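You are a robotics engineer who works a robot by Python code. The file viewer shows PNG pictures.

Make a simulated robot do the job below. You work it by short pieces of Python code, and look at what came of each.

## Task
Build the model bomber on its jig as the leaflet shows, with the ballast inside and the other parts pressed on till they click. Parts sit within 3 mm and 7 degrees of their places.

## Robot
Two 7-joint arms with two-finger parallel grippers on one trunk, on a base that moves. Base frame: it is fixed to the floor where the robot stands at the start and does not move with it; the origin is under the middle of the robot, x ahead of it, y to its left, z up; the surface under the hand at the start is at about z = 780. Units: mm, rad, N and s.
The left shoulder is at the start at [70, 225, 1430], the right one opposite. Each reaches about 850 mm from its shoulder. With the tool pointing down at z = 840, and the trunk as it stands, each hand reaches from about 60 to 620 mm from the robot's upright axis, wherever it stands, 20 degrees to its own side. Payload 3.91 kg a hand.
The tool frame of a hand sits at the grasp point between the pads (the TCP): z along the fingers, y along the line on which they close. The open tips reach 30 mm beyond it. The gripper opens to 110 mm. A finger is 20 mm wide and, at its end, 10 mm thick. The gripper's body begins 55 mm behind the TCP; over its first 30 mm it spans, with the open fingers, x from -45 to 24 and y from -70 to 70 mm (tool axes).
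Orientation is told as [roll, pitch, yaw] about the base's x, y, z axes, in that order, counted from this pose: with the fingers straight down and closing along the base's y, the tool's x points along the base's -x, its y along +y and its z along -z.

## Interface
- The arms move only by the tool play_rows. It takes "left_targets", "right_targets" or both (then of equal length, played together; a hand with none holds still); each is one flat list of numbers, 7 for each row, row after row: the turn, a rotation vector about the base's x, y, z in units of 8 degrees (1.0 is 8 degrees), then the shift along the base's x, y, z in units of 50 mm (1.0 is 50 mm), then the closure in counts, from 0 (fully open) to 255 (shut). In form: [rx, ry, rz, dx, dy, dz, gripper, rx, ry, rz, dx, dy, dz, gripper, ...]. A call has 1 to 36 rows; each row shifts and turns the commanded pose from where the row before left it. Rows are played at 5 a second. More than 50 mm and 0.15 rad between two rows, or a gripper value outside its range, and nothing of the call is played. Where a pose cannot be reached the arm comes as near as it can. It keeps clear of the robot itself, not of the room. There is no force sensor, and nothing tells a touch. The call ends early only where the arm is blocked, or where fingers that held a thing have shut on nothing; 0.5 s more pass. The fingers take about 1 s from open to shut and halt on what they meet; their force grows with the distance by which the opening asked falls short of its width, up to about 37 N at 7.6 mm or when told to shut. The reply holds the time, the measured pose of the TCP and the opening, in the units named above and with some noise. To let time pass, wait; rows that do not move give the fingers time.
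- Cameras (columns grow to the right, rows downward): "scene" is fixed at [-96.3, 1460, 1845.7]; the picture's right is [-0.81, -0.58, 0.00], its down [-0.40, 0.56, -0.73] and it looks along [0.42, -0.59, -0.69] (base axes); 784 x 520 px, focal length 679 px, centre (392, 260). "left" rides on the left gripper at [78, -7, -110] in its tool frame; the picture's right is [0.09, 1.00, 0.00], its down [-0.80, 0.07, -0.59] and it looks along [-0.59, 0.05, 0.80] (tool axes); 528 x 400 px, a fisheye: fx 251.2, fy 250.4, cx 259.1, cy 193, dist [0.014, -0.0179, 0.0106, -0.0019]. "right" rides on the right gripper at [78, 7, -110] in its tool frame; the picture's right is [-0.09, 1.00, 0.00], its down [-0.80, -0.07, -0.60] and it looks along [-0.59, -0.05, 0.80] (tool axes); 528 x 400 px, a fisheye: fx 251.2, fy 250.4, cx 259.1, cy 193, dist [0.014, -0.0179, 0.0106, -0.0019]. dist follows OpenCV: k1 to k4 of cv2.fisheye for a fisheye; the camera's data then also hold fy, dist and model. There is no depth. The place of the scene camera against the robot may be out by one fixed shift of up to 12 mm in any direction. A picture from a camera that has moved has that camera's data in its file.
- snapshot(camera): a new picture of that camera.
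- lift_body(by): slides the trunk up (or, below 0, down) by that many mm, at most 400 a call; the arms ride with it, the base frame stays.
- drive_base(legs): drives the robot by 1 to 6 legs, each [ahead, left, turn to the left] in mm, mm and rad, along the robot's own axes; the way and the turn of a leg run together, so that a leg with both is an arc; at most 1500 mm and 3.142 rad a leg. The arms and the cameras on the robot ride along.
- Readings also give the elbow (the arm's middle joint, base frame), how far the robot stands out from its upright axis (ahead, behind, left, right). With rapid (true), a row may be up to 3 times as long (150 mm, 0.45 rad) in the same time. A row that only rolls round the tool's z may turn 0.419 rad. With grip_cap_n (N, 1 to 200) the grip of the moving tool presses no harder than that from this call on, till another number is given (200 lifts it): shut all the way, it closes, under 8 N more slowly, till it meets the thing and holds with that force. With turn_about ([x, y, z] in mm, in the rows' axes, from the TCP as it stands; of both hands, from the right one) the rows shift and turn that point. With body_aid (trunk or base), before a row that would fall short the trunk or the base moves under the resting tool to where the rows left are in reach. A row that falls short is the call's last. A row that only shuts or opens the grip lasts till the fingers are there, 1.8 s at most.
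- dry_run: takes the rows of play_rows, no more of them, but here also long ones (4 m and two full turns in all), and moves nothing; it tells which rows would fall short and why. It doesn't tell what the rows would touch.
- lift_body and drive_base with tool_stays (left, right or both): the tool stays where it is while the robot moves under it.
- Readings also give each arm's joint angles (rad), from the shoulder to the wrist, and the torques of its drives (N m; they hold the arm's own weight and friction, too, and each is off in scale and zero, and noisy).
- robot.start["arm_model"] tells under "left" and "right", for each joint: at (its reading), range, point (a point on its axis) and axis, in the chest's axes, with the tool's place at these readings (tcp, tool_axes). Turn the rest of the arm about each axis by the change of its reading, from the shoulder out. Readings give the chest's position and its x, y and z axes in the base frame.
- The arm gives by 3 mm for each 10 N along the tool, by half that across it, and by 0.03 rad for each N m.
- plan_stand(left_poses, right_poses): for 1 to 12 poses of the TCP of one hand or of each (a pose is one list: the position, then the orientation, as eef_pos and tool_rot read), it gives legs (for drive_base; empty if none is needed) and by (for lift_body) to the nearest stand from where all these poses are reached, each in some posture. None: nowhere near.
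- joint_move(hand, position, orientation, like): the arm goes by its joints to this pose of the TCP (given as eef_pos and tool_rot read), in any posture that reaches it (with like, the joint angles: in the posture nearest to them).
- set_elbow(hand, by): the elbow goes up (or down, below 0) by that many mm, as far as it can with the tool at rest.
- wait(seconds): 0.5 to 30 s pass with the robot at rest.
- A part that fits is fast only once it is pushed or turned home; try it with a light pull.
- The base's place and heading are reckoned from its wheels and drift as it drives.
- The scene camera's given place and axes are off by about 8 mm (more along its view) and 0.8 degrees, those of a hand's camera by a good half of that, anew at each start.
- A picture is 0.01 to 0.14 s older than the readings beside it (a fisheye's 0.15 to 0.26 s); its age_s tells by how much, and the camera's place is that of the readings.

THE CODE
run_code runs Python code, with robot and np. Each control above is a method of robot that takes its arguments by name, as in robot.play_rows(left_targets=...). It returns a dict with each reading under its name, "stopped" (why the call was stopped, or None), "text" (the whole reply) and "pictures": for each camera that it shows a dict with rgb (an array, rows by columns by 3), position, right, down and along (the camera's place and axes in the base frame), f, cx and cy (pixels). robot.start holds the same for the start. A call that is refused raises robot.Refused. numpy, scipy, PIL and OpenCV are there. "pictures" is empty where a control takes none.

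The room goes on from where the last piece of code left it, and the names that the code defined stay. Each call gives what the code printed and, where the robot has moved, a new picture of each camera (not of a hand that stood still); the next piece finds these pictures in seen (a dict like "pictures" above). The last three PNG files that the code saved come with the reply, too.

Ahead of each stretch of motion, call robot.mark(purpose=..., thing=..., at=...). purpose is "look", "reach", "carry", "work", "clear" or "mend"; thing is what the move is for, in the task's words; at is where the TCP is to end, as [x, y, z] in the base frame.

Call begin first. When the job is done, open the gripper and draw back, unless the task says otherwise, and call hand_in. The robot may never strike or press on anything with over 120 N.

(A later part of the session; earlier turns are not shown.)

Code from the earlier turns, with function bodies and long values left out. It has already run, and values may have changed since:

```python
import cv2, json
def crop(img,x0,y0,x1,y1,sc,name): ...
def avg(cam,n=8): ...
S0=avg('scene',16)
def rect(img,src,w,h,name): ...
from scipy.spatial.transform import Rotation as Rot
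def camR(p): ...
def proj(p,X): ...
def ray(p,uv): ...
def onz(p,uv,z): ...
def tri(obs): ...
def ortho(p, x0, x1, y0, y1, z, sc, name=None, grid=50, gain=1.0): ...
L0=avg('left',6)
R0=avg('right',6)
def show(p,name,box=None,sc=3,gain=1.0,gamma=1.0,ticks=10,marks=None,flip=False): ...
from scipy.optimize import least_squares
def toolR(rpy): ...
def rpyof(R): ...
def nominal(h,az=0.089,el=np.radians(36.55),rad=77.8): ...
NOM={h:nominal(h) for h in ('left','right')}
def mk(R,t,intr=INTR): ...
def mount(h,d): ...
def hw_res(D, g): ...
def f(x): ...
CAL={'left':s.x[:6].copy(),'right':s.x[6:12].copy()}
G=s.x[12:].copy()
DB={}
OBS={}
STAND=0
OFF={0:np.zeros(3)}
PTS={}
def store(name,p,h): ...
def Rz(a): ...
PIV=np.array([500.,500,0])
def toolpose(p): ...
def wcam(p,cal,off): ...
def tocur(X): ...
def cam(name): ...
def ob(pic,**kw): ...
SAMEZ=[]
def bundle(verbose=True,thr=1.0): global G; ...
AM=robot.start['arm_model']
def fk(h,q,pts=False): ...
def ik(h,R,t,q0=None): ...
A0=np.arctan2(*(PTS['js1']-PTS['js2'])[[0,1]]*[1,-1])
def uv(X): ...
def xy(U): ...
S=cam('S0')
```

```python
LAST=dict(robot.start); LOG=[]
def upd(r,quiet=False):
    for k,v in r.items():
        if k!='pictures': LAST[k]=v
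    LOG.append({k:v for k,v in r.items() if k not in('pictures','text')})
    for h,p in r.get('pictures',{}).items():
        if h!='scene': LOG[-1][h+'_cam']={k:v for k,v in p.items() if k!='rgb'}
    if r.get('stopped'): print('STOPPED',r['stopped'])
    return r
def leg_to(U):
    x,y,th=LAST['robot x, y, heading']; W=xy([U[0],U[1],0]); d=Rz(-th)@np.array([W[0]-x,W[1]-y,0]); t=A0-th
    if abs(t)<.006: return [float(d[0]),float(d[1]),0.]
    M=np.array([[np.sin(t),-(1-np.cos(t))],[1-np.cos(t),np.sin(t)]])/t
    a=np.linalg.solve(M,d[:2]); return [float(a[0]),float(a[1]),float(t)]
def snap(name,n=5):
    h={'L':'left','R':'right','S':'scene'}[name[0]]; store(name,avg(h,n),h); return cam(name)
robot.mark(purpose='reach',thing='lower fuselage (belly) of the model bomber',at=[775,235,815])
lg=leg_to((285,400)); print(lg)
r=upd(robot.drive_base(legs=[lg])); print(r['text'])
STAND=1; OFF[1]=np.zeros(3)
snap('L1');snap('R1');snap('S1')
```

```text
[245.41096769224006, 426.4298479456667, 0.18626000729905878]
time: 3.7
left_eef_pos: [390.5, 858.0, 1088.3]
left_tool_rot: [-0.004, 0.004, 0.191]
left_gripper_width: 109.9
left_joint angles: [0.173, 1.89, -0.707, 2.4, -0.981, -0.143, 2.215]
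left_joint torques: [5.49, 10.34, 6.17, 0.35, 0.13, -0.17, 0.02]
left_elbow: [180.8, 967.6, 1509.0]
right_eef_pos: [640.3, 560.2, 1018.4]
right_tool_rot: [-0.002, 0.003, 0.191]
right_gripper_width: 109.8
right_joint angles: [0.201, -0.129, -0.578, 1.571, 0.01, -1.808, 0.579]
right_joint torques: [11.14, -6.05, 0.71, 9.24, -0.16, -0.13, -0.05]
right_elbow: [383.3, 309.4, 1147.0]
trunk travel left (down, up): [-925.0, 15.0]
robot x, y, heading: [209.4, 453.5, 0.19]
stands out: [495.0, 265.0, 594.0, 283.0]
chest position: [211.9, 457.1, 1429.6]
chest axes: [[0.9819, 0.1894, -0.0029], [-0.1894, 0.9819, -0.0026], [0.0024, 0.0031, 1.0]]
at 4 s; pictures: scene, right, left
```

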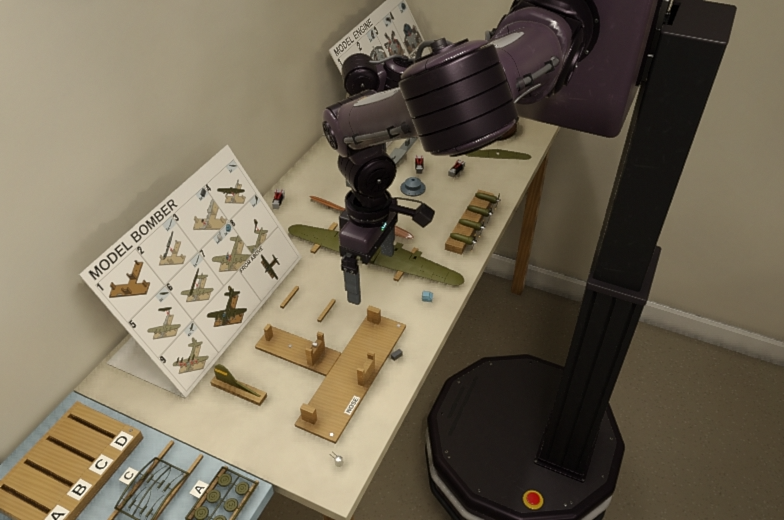

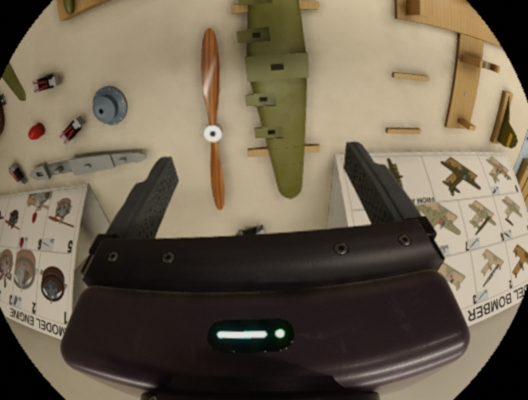

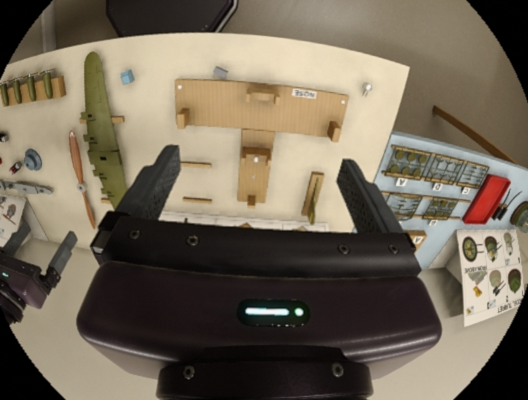

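```python
r=upd(robot.lift_body(by=-90)); print(r['text'])
snap('L2');snap('R2')
show(DB['L2'],'a.png',(100,20,440,240),4.5,ticks=20)
show(DB['R2'],'b.png',(0,0,350,260),4.5,ticks=20)
show(DB['R1'],'c.png',(0,0,340,230),4.5,ticks=20)
```

```text
time: 5.4
left_eef_pos: [389.8, 856.7, 998.1]
left_tool_rot: [-0.002, 0.002, 0.191]
left_gripper_width: 109.9
left_joint angles: [0.175, 1.89, -0.71, 2.398, -0.979, -0.143, 2.211]
left_joint torques: [4.29, 9.46, 5.85, -0.07, 0.29, -0.12, -0.05]
left_elbow: [180.5, 971.7, 1423.5]
right_eef_pos: [638.4, 560.1, 928.8]
right_tool_rot: [-0.002, 0.003, 0.191]
right_gripper_width: 109.8
right_joint angles: [0.202, -0.133, -0.574, 1.567, -0.002, -1.806, 0.588]
right_joint torques: [11.65, -6.46, 0.02, 8.74, 0.03, 0.04, 0.0]
right_elbow: [382.4, 309.0, 1055.1]
trunk travel left (down, up): [-835.0, 105.0]
robot x, y, heading: [209.4, 453.5, 0.19]
stands out: [495.0, 265.0, 592.0, 284.0]
chest position: [210.8, 455.8, 1339.1]
chest axes: [[0.9819, 0.1893, -0.0023], [-0.1893, 0.9819, -0.0019], [0.0019, 0.0023, 1.0]]
at 5 s; pictures: scene, right, left, a.png, b.png, c.png
```

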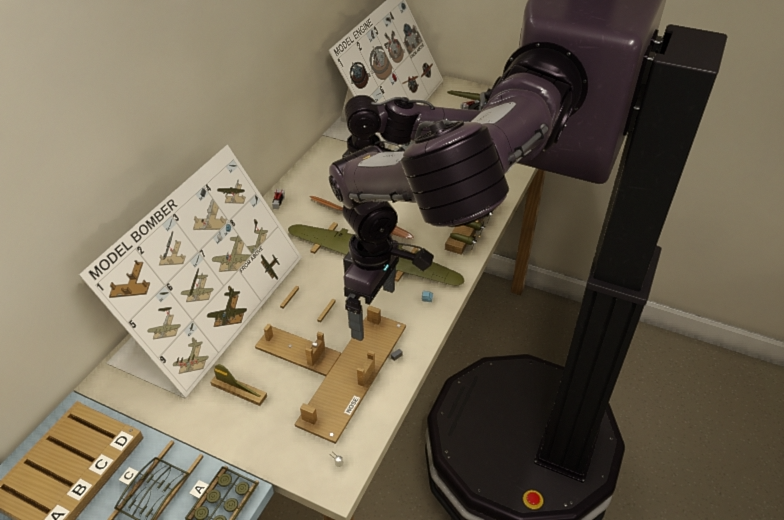

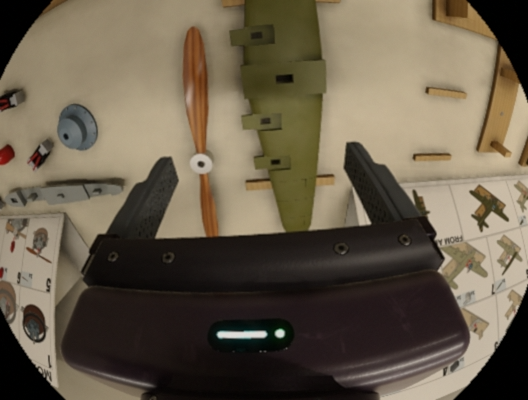

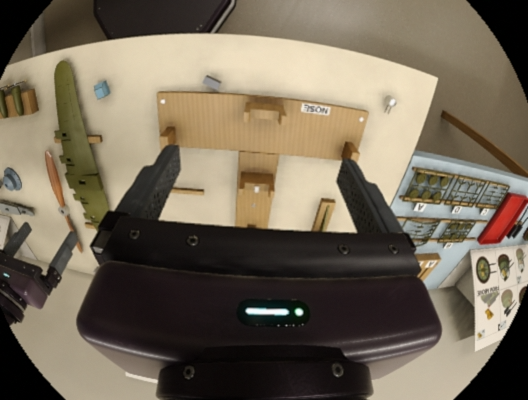

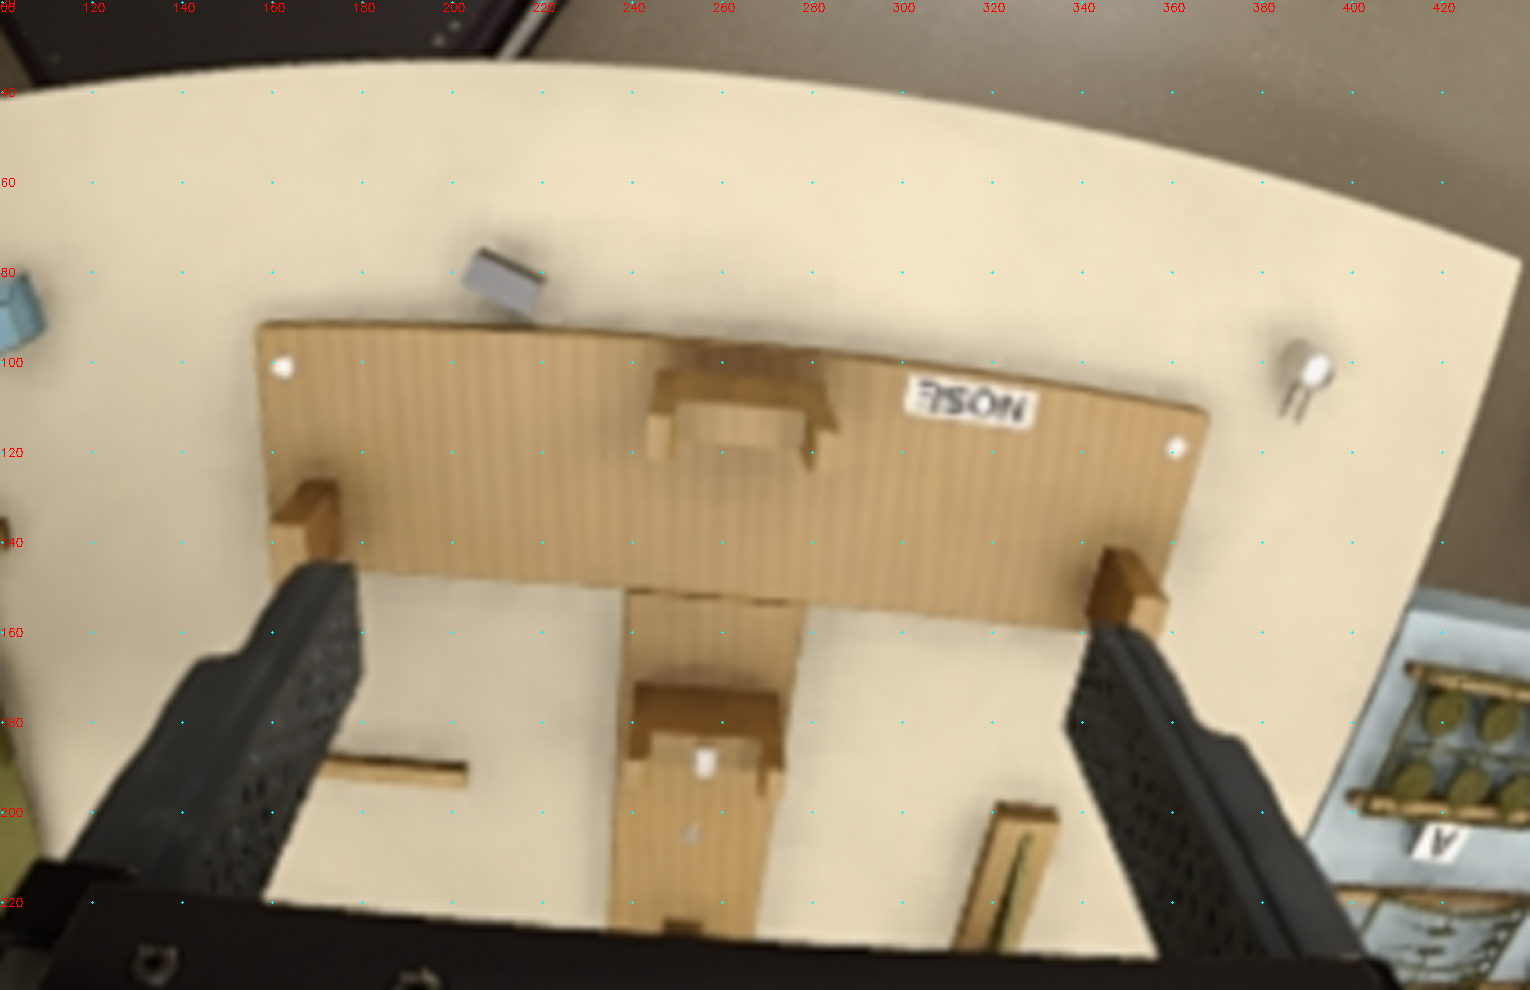

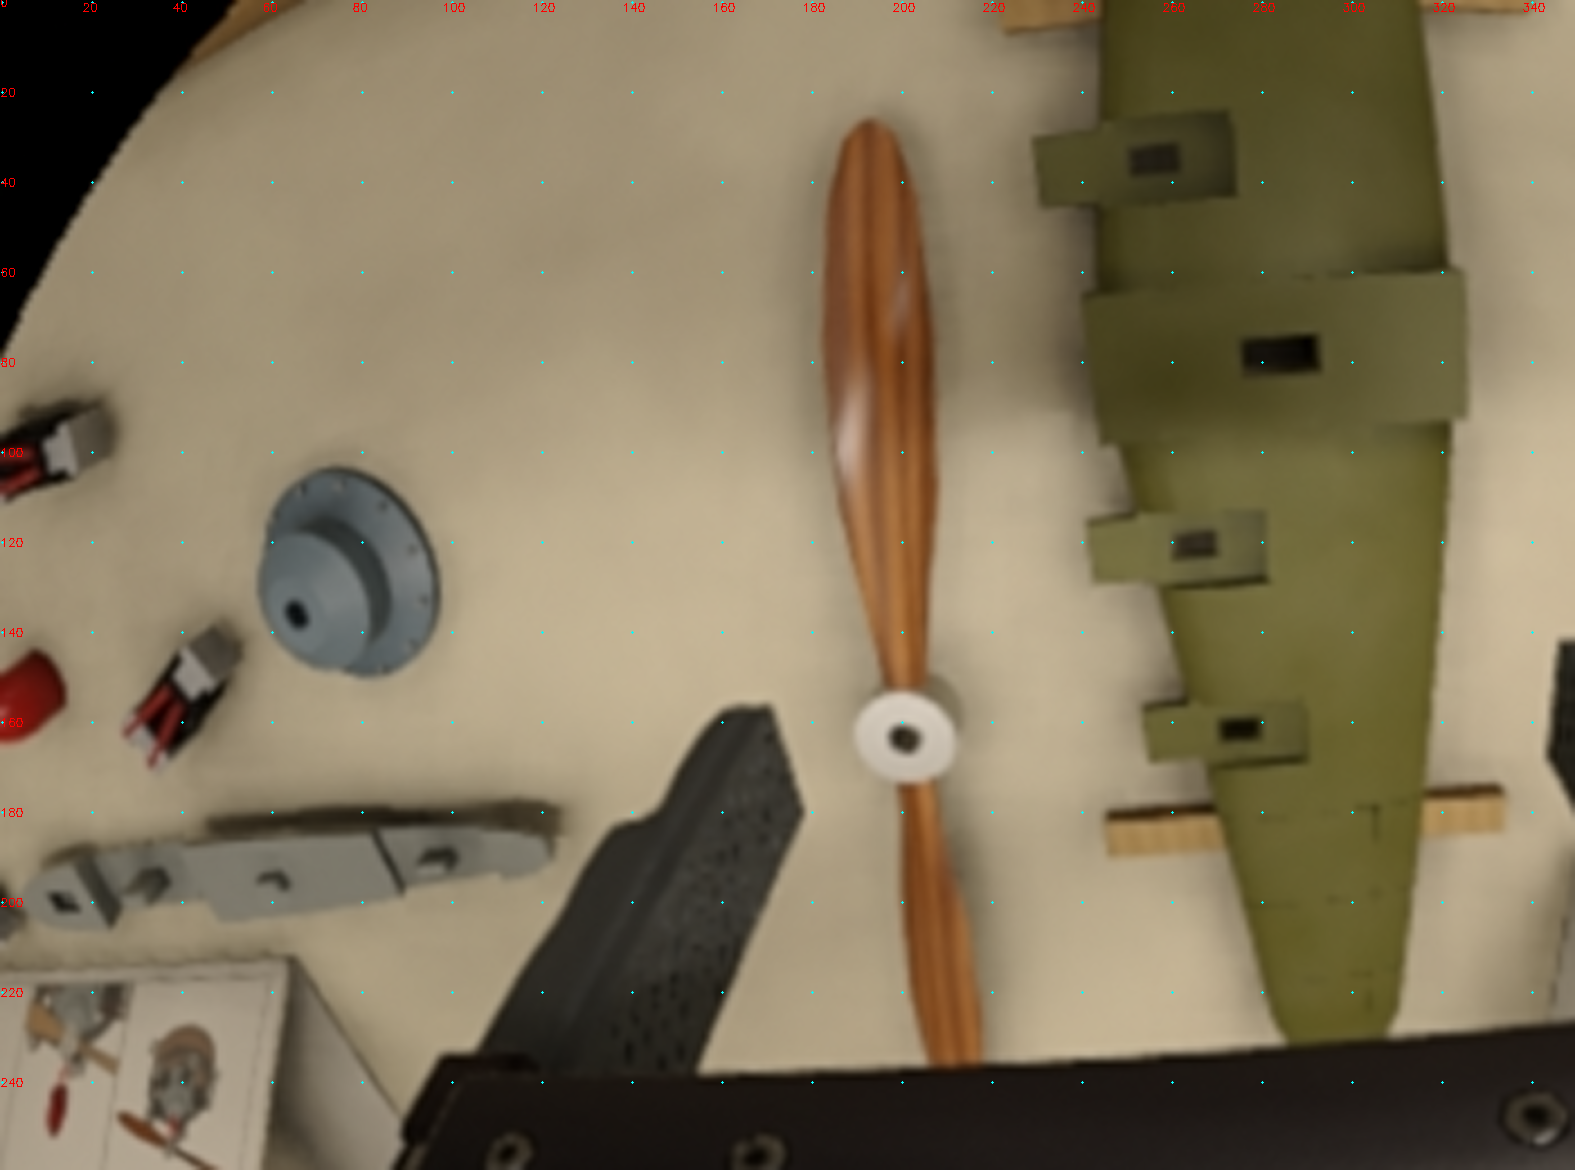

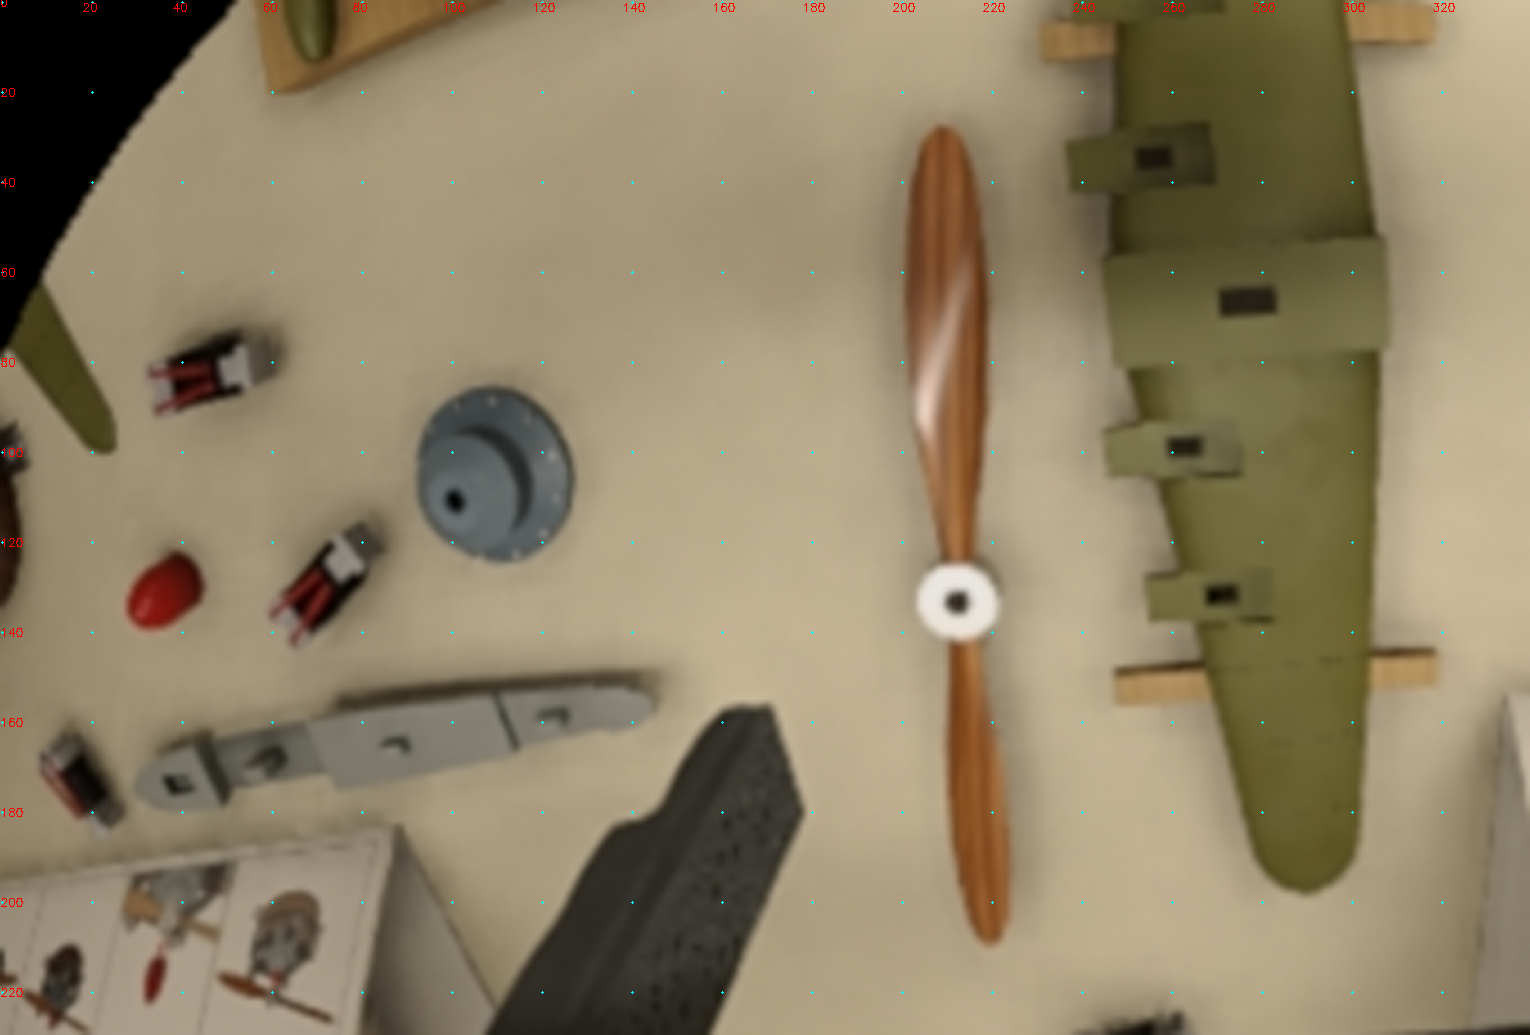

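```python
def blob(pic,uv,sign,r=4,ch=None):
    im=DB[pic]['flt']; g=im.mean(2) if ch is None else im[...,ch]
    u,v=uv; K=6
    for it in range(2):
        xs=np.arange(-r*K,r*K+1)/K; X,Y=np.meshgrid(xs+u,xs+v)
        w=cv2.remap(g.astype(np.float32),X.astype(np.float32),Y.astype(np.float32),cv2.INTER_CUBIC)*sign
        d=np.hypot(X-u,Y-v); bg=np.median(w[(d>r-1)&(d<=r)]); pk=np.percentile(w[d<1.5],70)
        m=((w>(bg+pk)/2)&(d<=r)).astype(np.uint8); n,lab=cv2.connectedComponents(m); l=lab[r*K,r*K]
        if l==0: print('blob fail',pic,uv); return tuple(uv)
        u,v=X[lab==l].mean(),Y[lab==l].mean()
    if np.hypot(u-uv[0],v-uv[1])>1: print('blob moved',pic,uv,(u,v))
    return (float(u),float(v),.25)
ob('R1',cone=blob('R1',(100.6,110.7),-1,5),hub=blob('R1',(212.2,133.2),-1,5),wh2=blob('R1',(256,34.5),-1,7),wh3=blob('R1',(262.7,98.7),-1,7),wh4=blob('R1',(271,131.6),-1,7),whc=blob('R1',(276.8,66.5),-1,9),ebFL=(111,-1,3),eBL=(88.2,182.8))
del OBS['ebFL']['R1']
ob('R2',cone=blob('R2',(65.3,136),-1,6),hub=blob('R2',(200.6,163.5),-1,6),wh2=blob('R2',(256.2,35),-1,8),wh3=blob('R2',(265.2,120.6),-1,8),wh4=blob('R2',(275,161.5),-1,7),whc=blob('R2',(284.3,78.6),-1,12),eBL=(64.5,212))
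ob('L2',js1=blob('L2',(162.4,101),1,5,2),js2=blob('L2',(361,118.8),1,5,2),js3=blob('L2',(253,204.7),1,4,2),pin=(256.2,189.2),tNL=(437.8,77.5),jNL=(368.3,111.8),jNR=(156.6,92),nose=(315.3,108.7))
bundle(False)
def marks(n,keys=None): return [proj(cam(n),tocur(PTS[k])) for k in (keys or PTS)]
show(DB['L1'],'a.png',(0,30,420,240),3.8,ticks=20,marks=marks('L1'))
show(DB['L2'],'b.png',(0,50,150,260),6,ticks=10,marks=marks('L2'))
show(DB['R1'],'c.png',(320,0,528,200),6,ticks=10,marks=marks('R1'))
```

```text
cost 32.947482693953255 n 110
left [ 3.906 -2.664 -5.695 -4.375  3.765 -3.524] sd [0.372 0.314 0.625 1.577 2.073 1.729]
right [-2.571  0.258  3.216  0.477  6.542 -1.45 ] sd [0.327 0.238 0.604 1.201 1.997 1.643]
scene [ 2.159  9.777 -4.604  4.093  7.571  5.114] sd [5.409 5.474 7.185 3.223 5.44  2.498]
G [  9.395  30.01   19.76  -60.595  25.75   46.961] OFF {0: array([0., 0., 0.]), 1: array([-5.517, -2.805, -0.005])}
at 5 s; pictures: a.png, b.png, c.png
```

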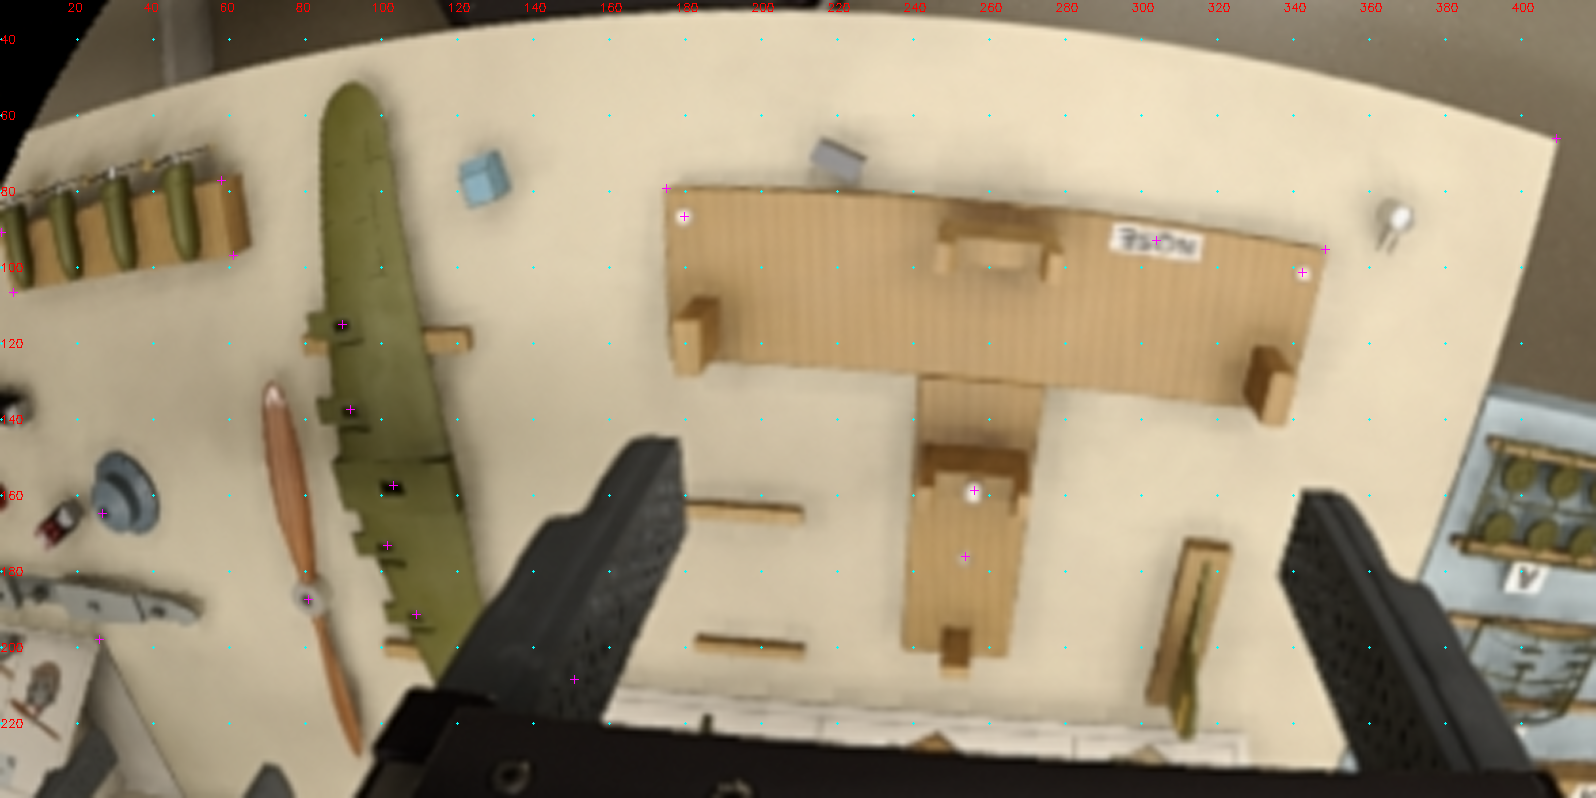

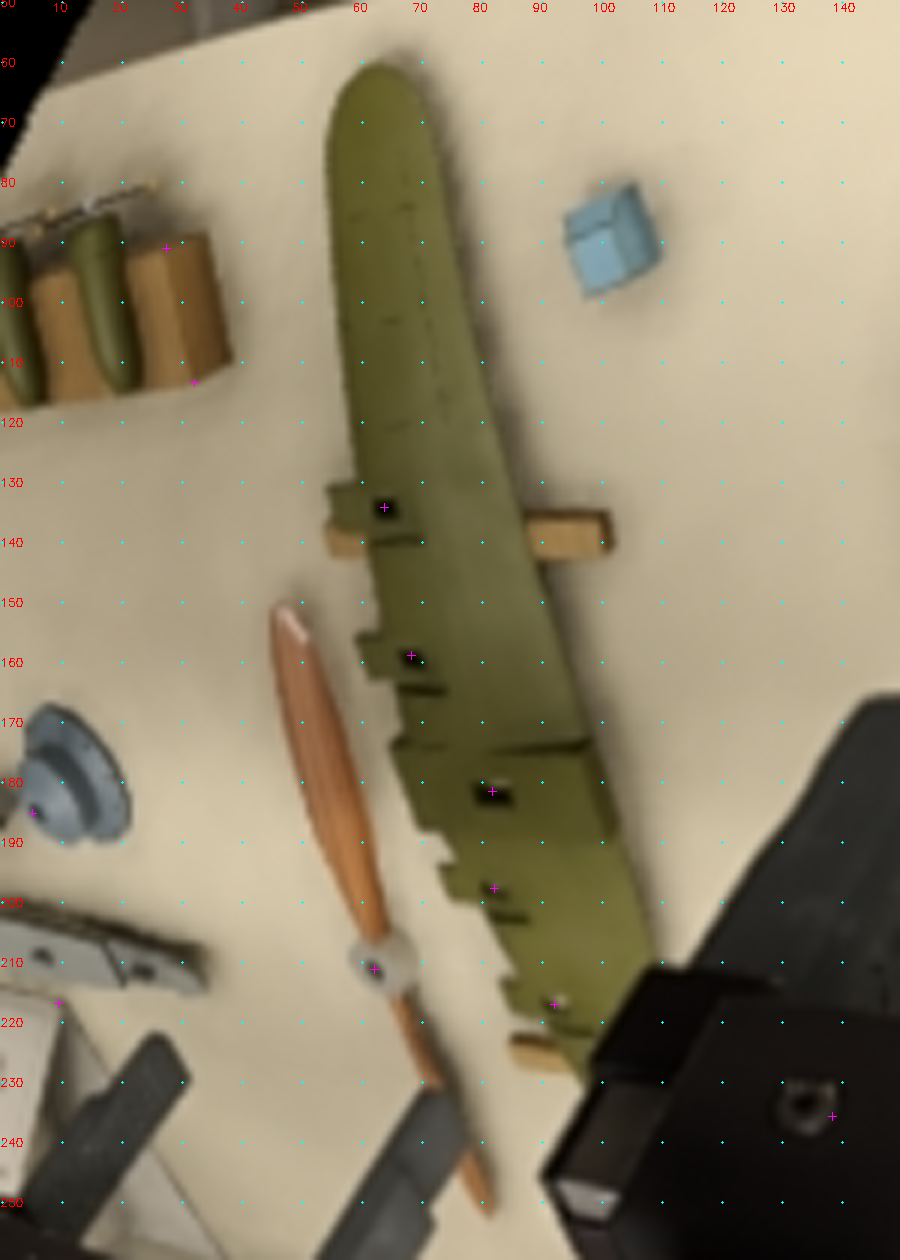

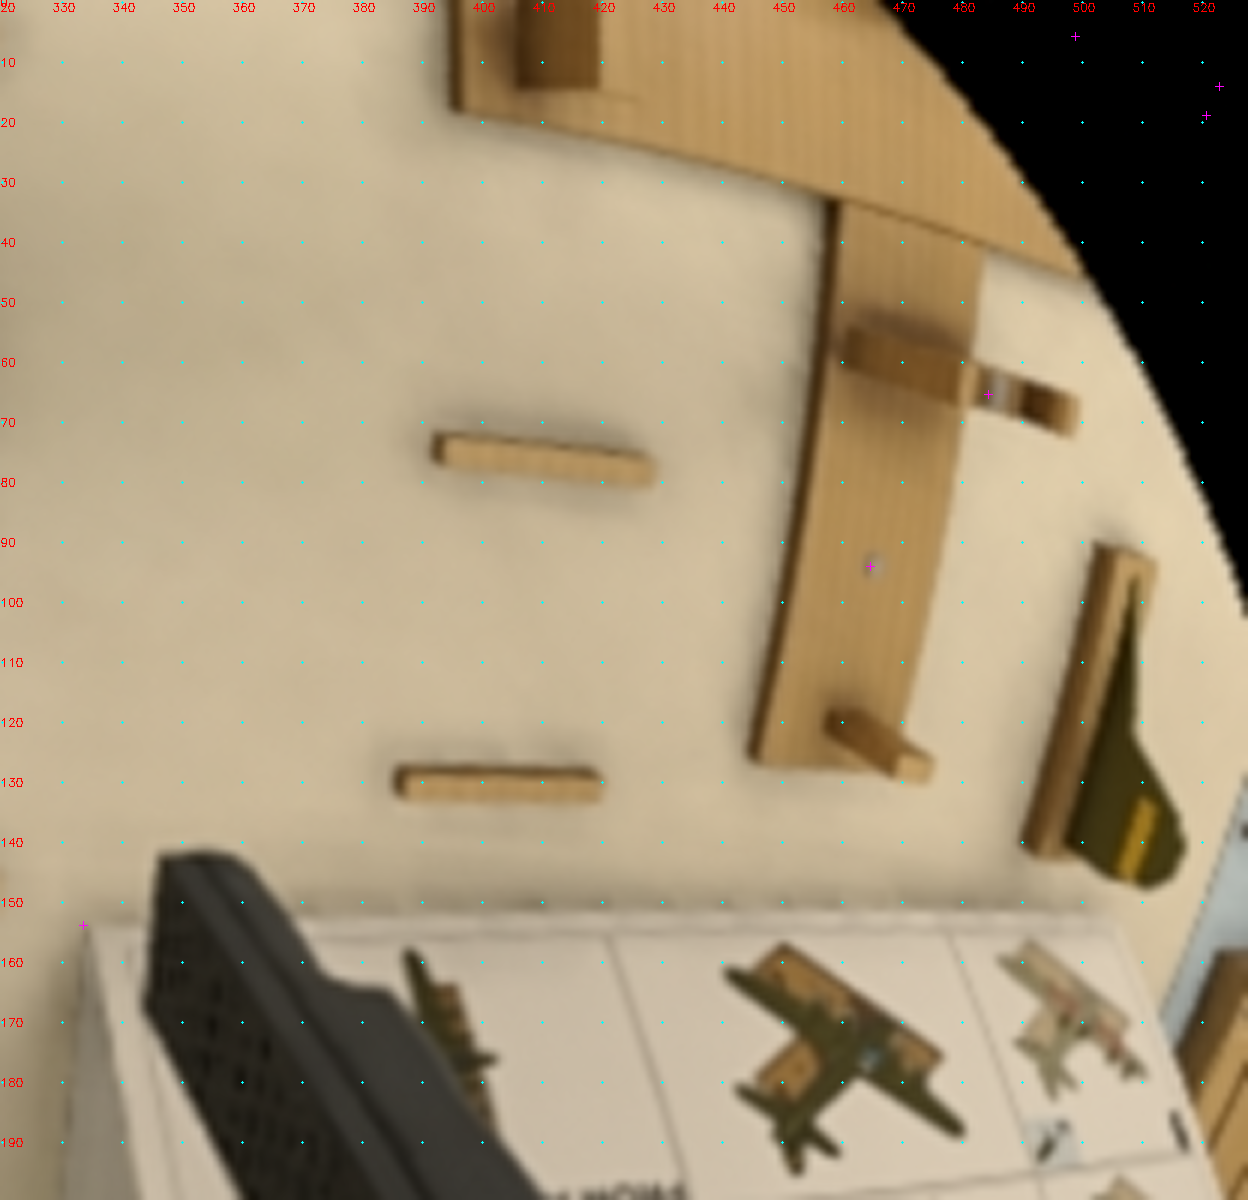

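```python
ob('L1',js1=blob('L1',(179.5,86.6),1,4,2),js2=blob('L1',(342.3,101.5),1,4,2),js3=blob('L1',(253.4,176.3),1,4,2),tNL=(409.6,66.2),nose=(303.8,93.2),wh1=blob('L1',(89.4,115.3),-1,4),wh2=blob('L1',(91.7,137.6),-1,3),hub=blob('L1',(80.8,187.3),-1,3),cone=blob('L1',(26.6,164.7),-1,3))
ob('L2',wh1=blob('L2',(63.8,134.3),-1,4),wh2=blob('L2',(68.4,159.2),-1,4),hub=blob('L2',(62,211.2),-1,3),cone=blob('L2',(5.3,185),-1,3),eBL=(9.7,216.5),ebFL=(32,113),ebNL=(27,90.5))
ob('R1',js3=blob('R1',(465,93.8),1,4,2),lfBR=(333.8,153.6))
def tocur(X): return np.asarray(X,float)@Rz(A0)
def cam(name):
    p=DB[name]; R,t=wcam(p,CAL,OFF); R=Rz(A0).T@R; t=tocur(t)
    q=dict(p); q.update(position=t,right=R[:,0],down=R[:,1],along=R[:,2]); return q
def odo2U(R,t,stand):
    o=OFF[stand]; Z=Rz(o[2]); return Rz(A0).T@Z@R,tocur(Z@(np.asarray(t,float)-PIV)+PIV+[o[0],o[1],0])
def U2odo(t):
    o=OFF[STAND]; return (Rz(A0)@np.asarray(t,float)-PIV-[o[0],o[1],0])@Rz(o[2])+PIV
def tool(name): p=DB[name]; return odo2U(*toolpose(p),p['stand'])
def now(h):
    p=dict(robot.snapshot(camera=h)['pictures'][h]); p['h']=h; return odo2U(*toolpose(p),STAND)
def ori(yaw,pitch=0,roll=0): return toolR(np.radians([roll,pitch,yaw]))
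def tell(h): R,t=now(h); print(h,'U pos',np.round(t,2),'rpy',np.round(np.degrees(rpyof(R)),2),'w',LAST[h+'_gripper_width'],'q',LAST[h+'_joint angles'],'tau',LAST[h+'_joint torques']); return R,t
GR={'left':0.,'right':0.}
def cnt(w): return float(np.clip(255*(1-w/110.),0,255))
def dense(h,wps,rnd=25):
    R0_,t0=now(h); P=[t0]; Rs=[R0_]
    for w in wps: P.append(np.array(w[0],float)); Rs.append(Rs[-1] if w[1] is None else w[1])
    T=[];Q=[]
    for i in range(len(wps)):
        rv=Rot.from_matrix(Rs[i+1]@Rs[i].T).as_rotvec(); n=max(2,int(max(np.linalg.norm(P[i+1]-P[i]),np.linalg.norm(rv)*300)))
        for s in np.arange(n)/n: T.append(P[i]+s*(P[i+1]-P[i])); Q.append((Rot.from_rotvec(rv*s)*Rot.from_matrix(Rs[i])).as_quat())
    T.append(P[-1]);Q.append(Rot.from_matrix(Rs[-1]).as_quat()); T=np.array(T);Q=np.array(Q)
    for i in range(1,len(Q)):
        if Q[i]@Q[i-1]<0: Q[i]*=-1
    X=np.hstack([T,Q])
    if len(wps)>1 and rnd:
        k=min(rnd,len(X)-1); Xp=np.vstack([2*X[0]-X[k:0:-1],X,2*X[-1]-X[-2:-k-2:-1]]); ker=np.ones(2*k+1)/(2*k+1)
        X=np.stack([np.convolve(Xp[:,j],ker,'valid') for j in range(7)],1)
    return X
def prof(n):
    if n<=2: return np.linspace(0,1,n+1)
    a=min(3.,n/2); v=np.minimum(1,np.minimum(np.arange(n)+.7,n-np.arange(n)-.3)/a); return np.r_[0,np.cumsum(v)]/v.sum()
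def rows(plan,speed=40,grip=None,rnd=25,gspan=(0,1)):
    grip=grip or {}; Xs={h:dense(h,w,rnd) for h,w in plan.items()}; C={}
    for h,X in Xs.items():
        r=Rot.from_quat(X[:,3:]); c=np.maximum(np.linalg.norm(np.diff(X[:,:3],axis=0),axis=1)/speed,(r[1:]*r[:-1].inv()).magnitude()/.135)+1e-9; C[h]=np.r_[0,np.cumsum(c)]
    L=max(c[-1] for c in C.values()); n=1
    while np.diff(prof(n)).max()*L>1: n+=1
    M=Rz(A0-OFF[STAND][2]); out={}
    for h,X in Xs.items():
        s=prof(n)*C[h][-1]; Y=np.stack([np.interp(s,C[h],X[:,j]) for j in range(7)],1); r=Rot.from_quat(Y[:,3:])
        g1=cnt(grip[h]) if h in grip else GR[h]
        fr=(np.arange(1,n+1)/n>gspan[0]); g=np.where(fr,g1,GR[h])
        out[h]=np.hstack([(r[1:]*r[:-1].inv()).as_rotvec()@M.T/np.radians(8),np.diff(Y[:,:3],axis=0)@M.T/50,g[:,None]])
    return out
def go(left=None,right=None,speed=40,grip=None,dry=False,rnd=25,gspan=(0,1),**kw):
    plan={h:w for h,w in (('left',left),('right',right)) if w}
    out=rows(plan,speed,grip,rnd,gspan); n=len(next(iter(out.values())))
    if dry:
        if n>36: print('rows',n,'only first 36 tested')
        print(n,robot.dry_run(**{h+'_targets':v[:36].ravel().tolist() for h,v in out.items()})['text']); return
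    for i in range(0,n,36):
        r=upd(robot.play_rows(**{h+'_targets':v[i:i+36].ravel().tolist() for h,v in out.items()},**kw))
        if r['stopped']: print(r['text']); break
    for h in plan: GR[h]=float(out[h][-1,6]); tell(h)
    return r
def gripto(h,w,**kw):
    GR[h]=cnt(w); r=upd(robot.play_rows(**{h+'_targets':[0,0,0,0,0,0,GR[h]]},**kw)); tell(h); return r
def mark(purpose,thing,U): robot.mark(purpose=purpose,thing=thing,at=[float(round(x,1)) for x in U2odo(U)])
bundle()
tell('left');tell('right')
ortho(cam('R1'),740,870,-90,270,797,4,'a.png',grid=20);ortho(cam('R2'),740,870,-90,270,797,4,'b.png',grid=20);ortho(cam('S0'),740,870,-90,270,797,4,'c.png',grid=20)
go(right=[((780,130,905),ori(90))],dry=True)
```

```text
cost 53.21161936842742 n 146
left [ 4.054 -2.625 -5.872 -4.236  3.775 -2.514] sd [0.327 0.241 0.617 1.016 1.5   1.097]
right [-2.59   0.363  3.322  0.929  6.102 -0.999] sd [0.321 0.206 0.601 1.053 1.966 1.381]
scene [ 2.357  8.027 -3.406  5.014  7.712  5.319] sd [4.818 4.22  6.095 2.964 4.779 2.154]
G [  9.401  30.012  19.336 -60.228  25.949  47.326] OFF {0: array([0., 0., 0.]), 1: array([-5.263, -3.262, -0.004])}
tph [568.1 -43.7 774.2] [1.7 0.8 2.5] 2 
cone [713.7 192.  800.6] [1.3 1.2 1.3] 6 
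hub [782.6 355.  785.9] [1.3 1.2 1.3] 6 
wh1 [600.5 436.6 785.1] [1.1 1.1 1.3] 5 
wh2 [649.8 431.4 786.3] [1.  1.2 1. ] 6 
wh3 [738.6 432.8 784. ] [1.2 1.3 1.6] 4 
wh4 [788.8 440.4 783.7] [1.4 1.3 1.7] 4 
whc [693.5 454.1 791. ] [1.1 1.3 1.6] 4 
ebFL [553.6 372.7 792.3] [1.1 1.  1.1] 4 
ebNL [511.8 372.2 792.3] [1.  1.  1.1] 4 
ebFR [553.8 151.4 792.3] [1.1 0.8 1.1] 3 
js1 [549.7 633.7 784.7] [1.1 1.2 1.3] 4 
js2 [550.3 915.1 784.6] [1.4 1.7 1.3] 4 
js3 [721.5 774.1 784.7] [1.5 1.5 1.2] 5 
tNL [ 456.9 1034.7  776.4] [1.5 2.1 1.6] 4 
jNL [537.7 924.3 782.8] [1.4 1.9 1.4] 3 
jNR [536.9 624.8 782.7] [1.2 1.3 1.4] 3 
pin [662.1 774.  820.3] [1.5 1.6 1.7] 3 
lfBR [836.1 538.8 775.6] [1.6 1.6 1.7] 3 
lfTL [ 985.7  959.1 1040. ] [2.5 2.5 2.1] 2 
nose [546.4 844.8 782.8] [1.3 1.6 1.4] 4 
clip [626.1 -82.3 772.5] [2.3 1.  2.7] 2 
ebNR [512.5 152.2 792.2] [1.1 1.  1.1] 2 
eBL [851.4  76.9 773.9] [4.  4.3 3.8] 3 
left U pos [535.98 767.59 997.97] rpy [-0.13  0.16  0.06] w 109.9 q [0.175, 1.89, -0.71, 2.398, -0.979, -0.143, 2.211] tau [4.29, 9.46, 5.85, -0.07, 0.29, -0.12, -0.05]
right U pos [724.26 427.46 927.11] rpy [-0.15  0.16  0.18] w 109.8 q [0.202, -0.133, -0.574, 1.567, -0.002, -1.806, 0.588] tau [11.65, -6.46, 0.02, 8.74, 0.03, 0.04, 0.0]
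15 right hand would fall short: row 3, 4, 5, 6, 7, 8, 9, 10, 11, 12, 13, 14, 15 (row 3: the arm would meet the robot's body; short by 16.0 mm and 0.087 rad; another posture of the arm reaches the last pose; with body_aid the robot looks for a place from which the rows are in reach)
at 5 s; pictures: scene, a.png, b.png, c.png
```

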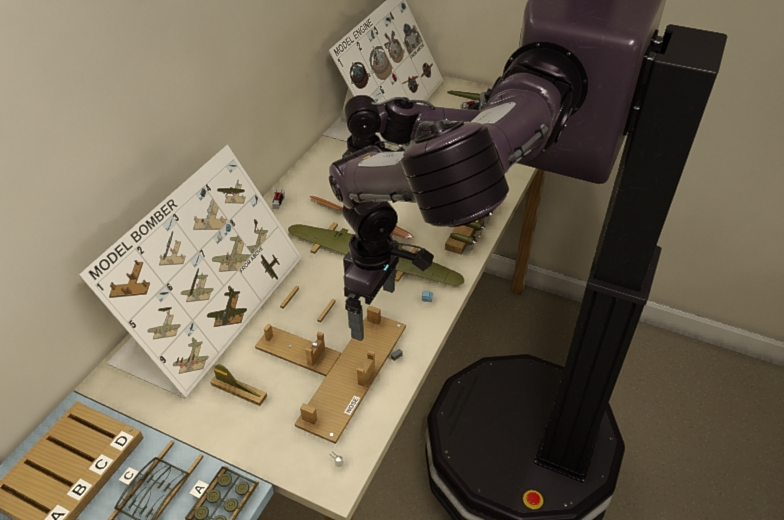

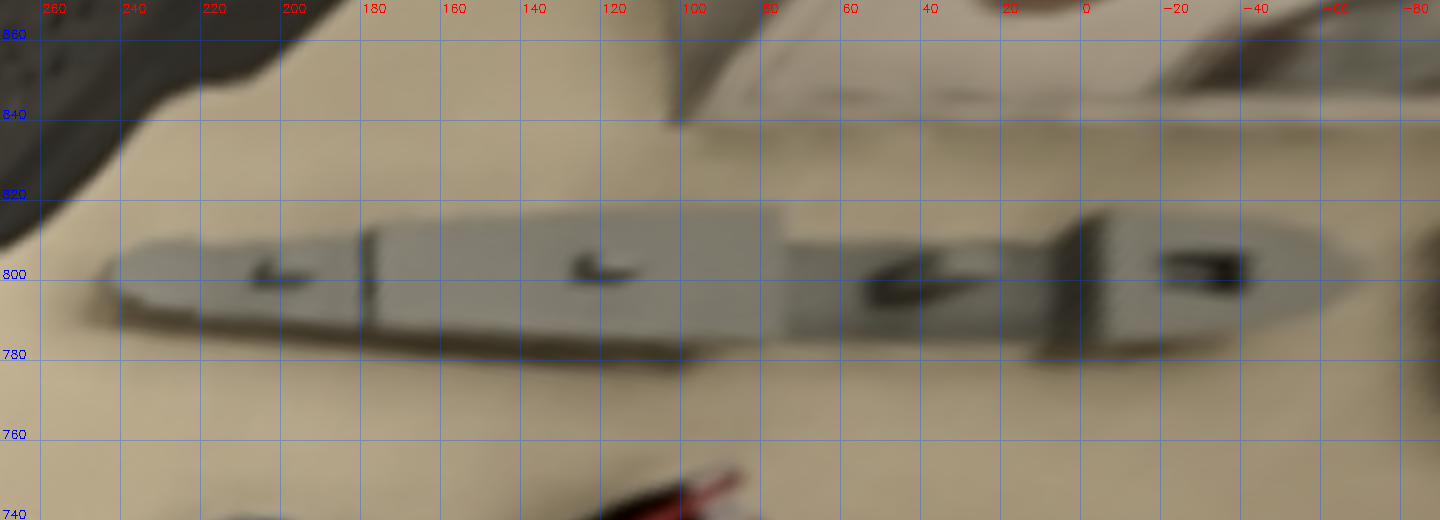

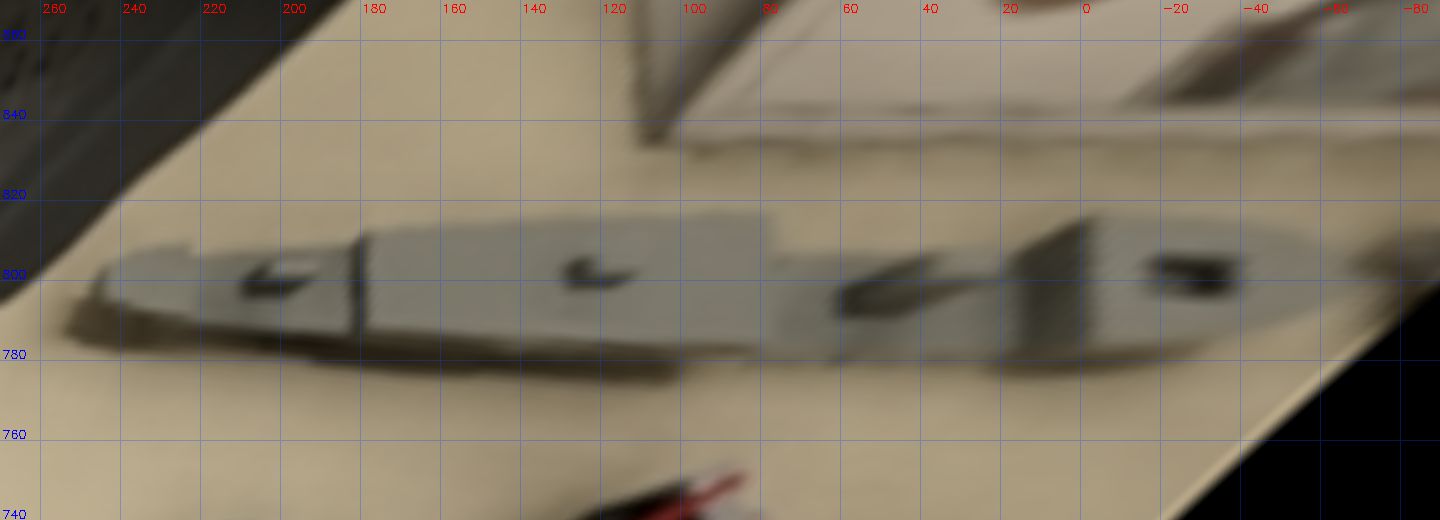

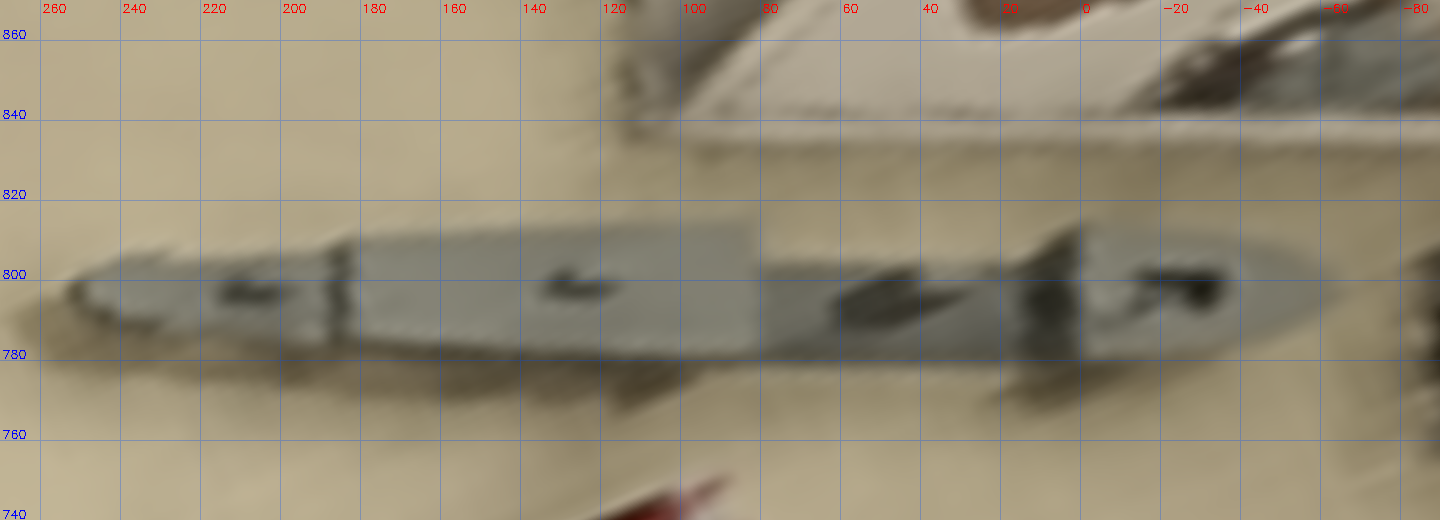

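```python
go(right=[((740,330,880),ori(0)),((785,150,870),ori(90))],dry=True)
go(right=[((760,300,870),ori(10)),((800,130,865),ori(90))],dry=True)
go(right=[((800,130,865),ori(90))],dry=True)
go(right=[((800,130,865),ori(-90))],dry=True)
go(right=[((800,130,865),ori(0))],dry=True)
go(right=[((740,400,820),ori(0)),((800,130,820),ori(90))],dry=True)
```

```text
17 right hand would fall short: row 5, 8, 9, 10, 11, 12, 13, 14, 15, 16, 17 (row 5: the arm would meet the robot's body; short by 4.0 mm and 0.017 rad; another posture of the arm reaches the last pose; with body_aid the robot looks for a place from which the rows are in reach)
17 right hand would fall short: row 6, 10, 11, 12, 13, 14, 15, 16, 17 (row 6: the arm would meet the robot's body; short by 10.0 mm and 0.07 rad; another posture of the arm reaches the last pose; with body_aid the robot looks for a place from which the rows are in reach)
15 right hand would fall short: row 3, 4, 5, 6, 7, 8, 9, 10, 11, 12, 13, 14, 15 (row 3: the arm would meet the robot's body; short by 11.0 mm and 0.052 rad; another posture of the arm reaches the last pose; with body_aid the robot looks for a place from which the rows are in reach)
15 every row is in reach
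11 every row is in reach
17 every row is in reach
at 5 s; pictures: scene
```

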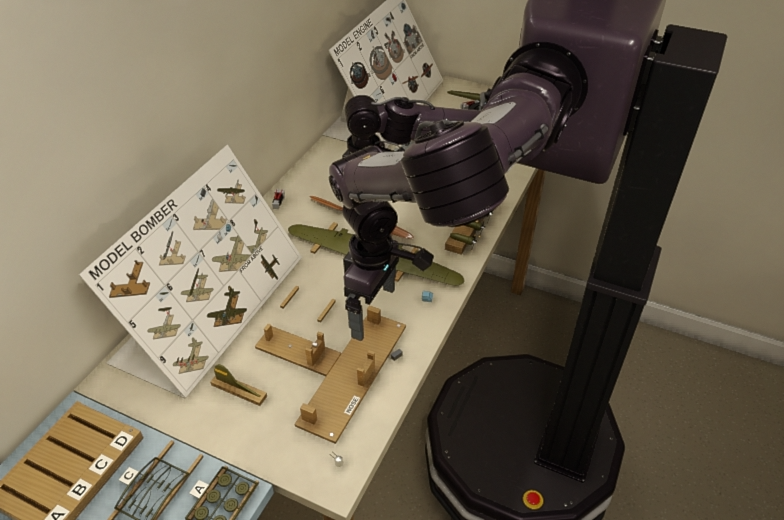

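```python
mark('reach','lower fuselage (belly) of the model bomber',(801,120,813))
r=upd(robot.set_elbow(hand='right',by=170)); print(r['text'])
go(right=[((795,150,885),ori(90))],dry=True)
go(right=[((795,150,885),ori(90)),((800,120,813),ori(90)),((780,130,900),ori(90)),((680,420,910),ori(0))],dry=True)
```

```text
time: 5.8
left_eef_pos: [390.2, 857.0, 997.6]
left_tool_rot: [-0.002, 0.002, 0.191]
left_gripper_width: 109.9
left_joint angles: [0.175, 1.89, -0.71, 2.398, -0.981, -0.143, 2.211]
left_joint torques: [4.74, 10.13, 5.74, 0.6, 0.25, -0.1, 0.0]
left_elbow: [180.7, 970.6, 1420.9]
right_eef_pos: [639.5, 559.6, 927.3]
right_tool_rot: [-0.002, 0.003, 0.191]
right_gripper_width: 109.8
right_joint angles: [0.202, -0.133, -0.574, 1.566, 0.0, -1.806, 0.588]
right_joint torques: [11.26, -6.23, 0.31, 8.98, -0.03, -0.07, 0.0]
right_elbow: [382.4, 309.0, 1055.1]
right hand out of reach, approached as far as the arm can: row 1
trunk travel left (down, up): [-835.0, 105.0]
robot x, y, heading: [209.3, 453.5, 0.19]
stands out: [495.0, 265.0, 593.0, 284.0]
chest position: [211.1, 456.2, 1339.1]
chest axes: [[0.9819, 0.1893, -0.0026], [-0.1893, 0.9819, -0.0021], [0.0022, 0.0025, 1.0]]
15 right hand would fall short: row 3, 4, 5, 6, 7, 8, 9, 10, 11, 12, 13, 14, 15 (row 3: the arm would meet the robot's body; short by 14.0 mm and 0.07 rad; another posture of the arm reaches the last pose; with body_aid the robot looks for a place from which the rows are in reach)
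29 right hand would fall short: row 3, 4, 5, 6, 7, 8, 9, 10, 11, 12, 13, 16, 20, 21, 22, 23, 24, 25, 26, 27, 28, 29 (row 3: the arm would meet the robot's body; short by 16.0 mm and 0.087 rad; another posture of the arm reaches the last pose; with body_aid the robot looks for a place from which the rows are in reach)
at 6 s; pictures: scene
```

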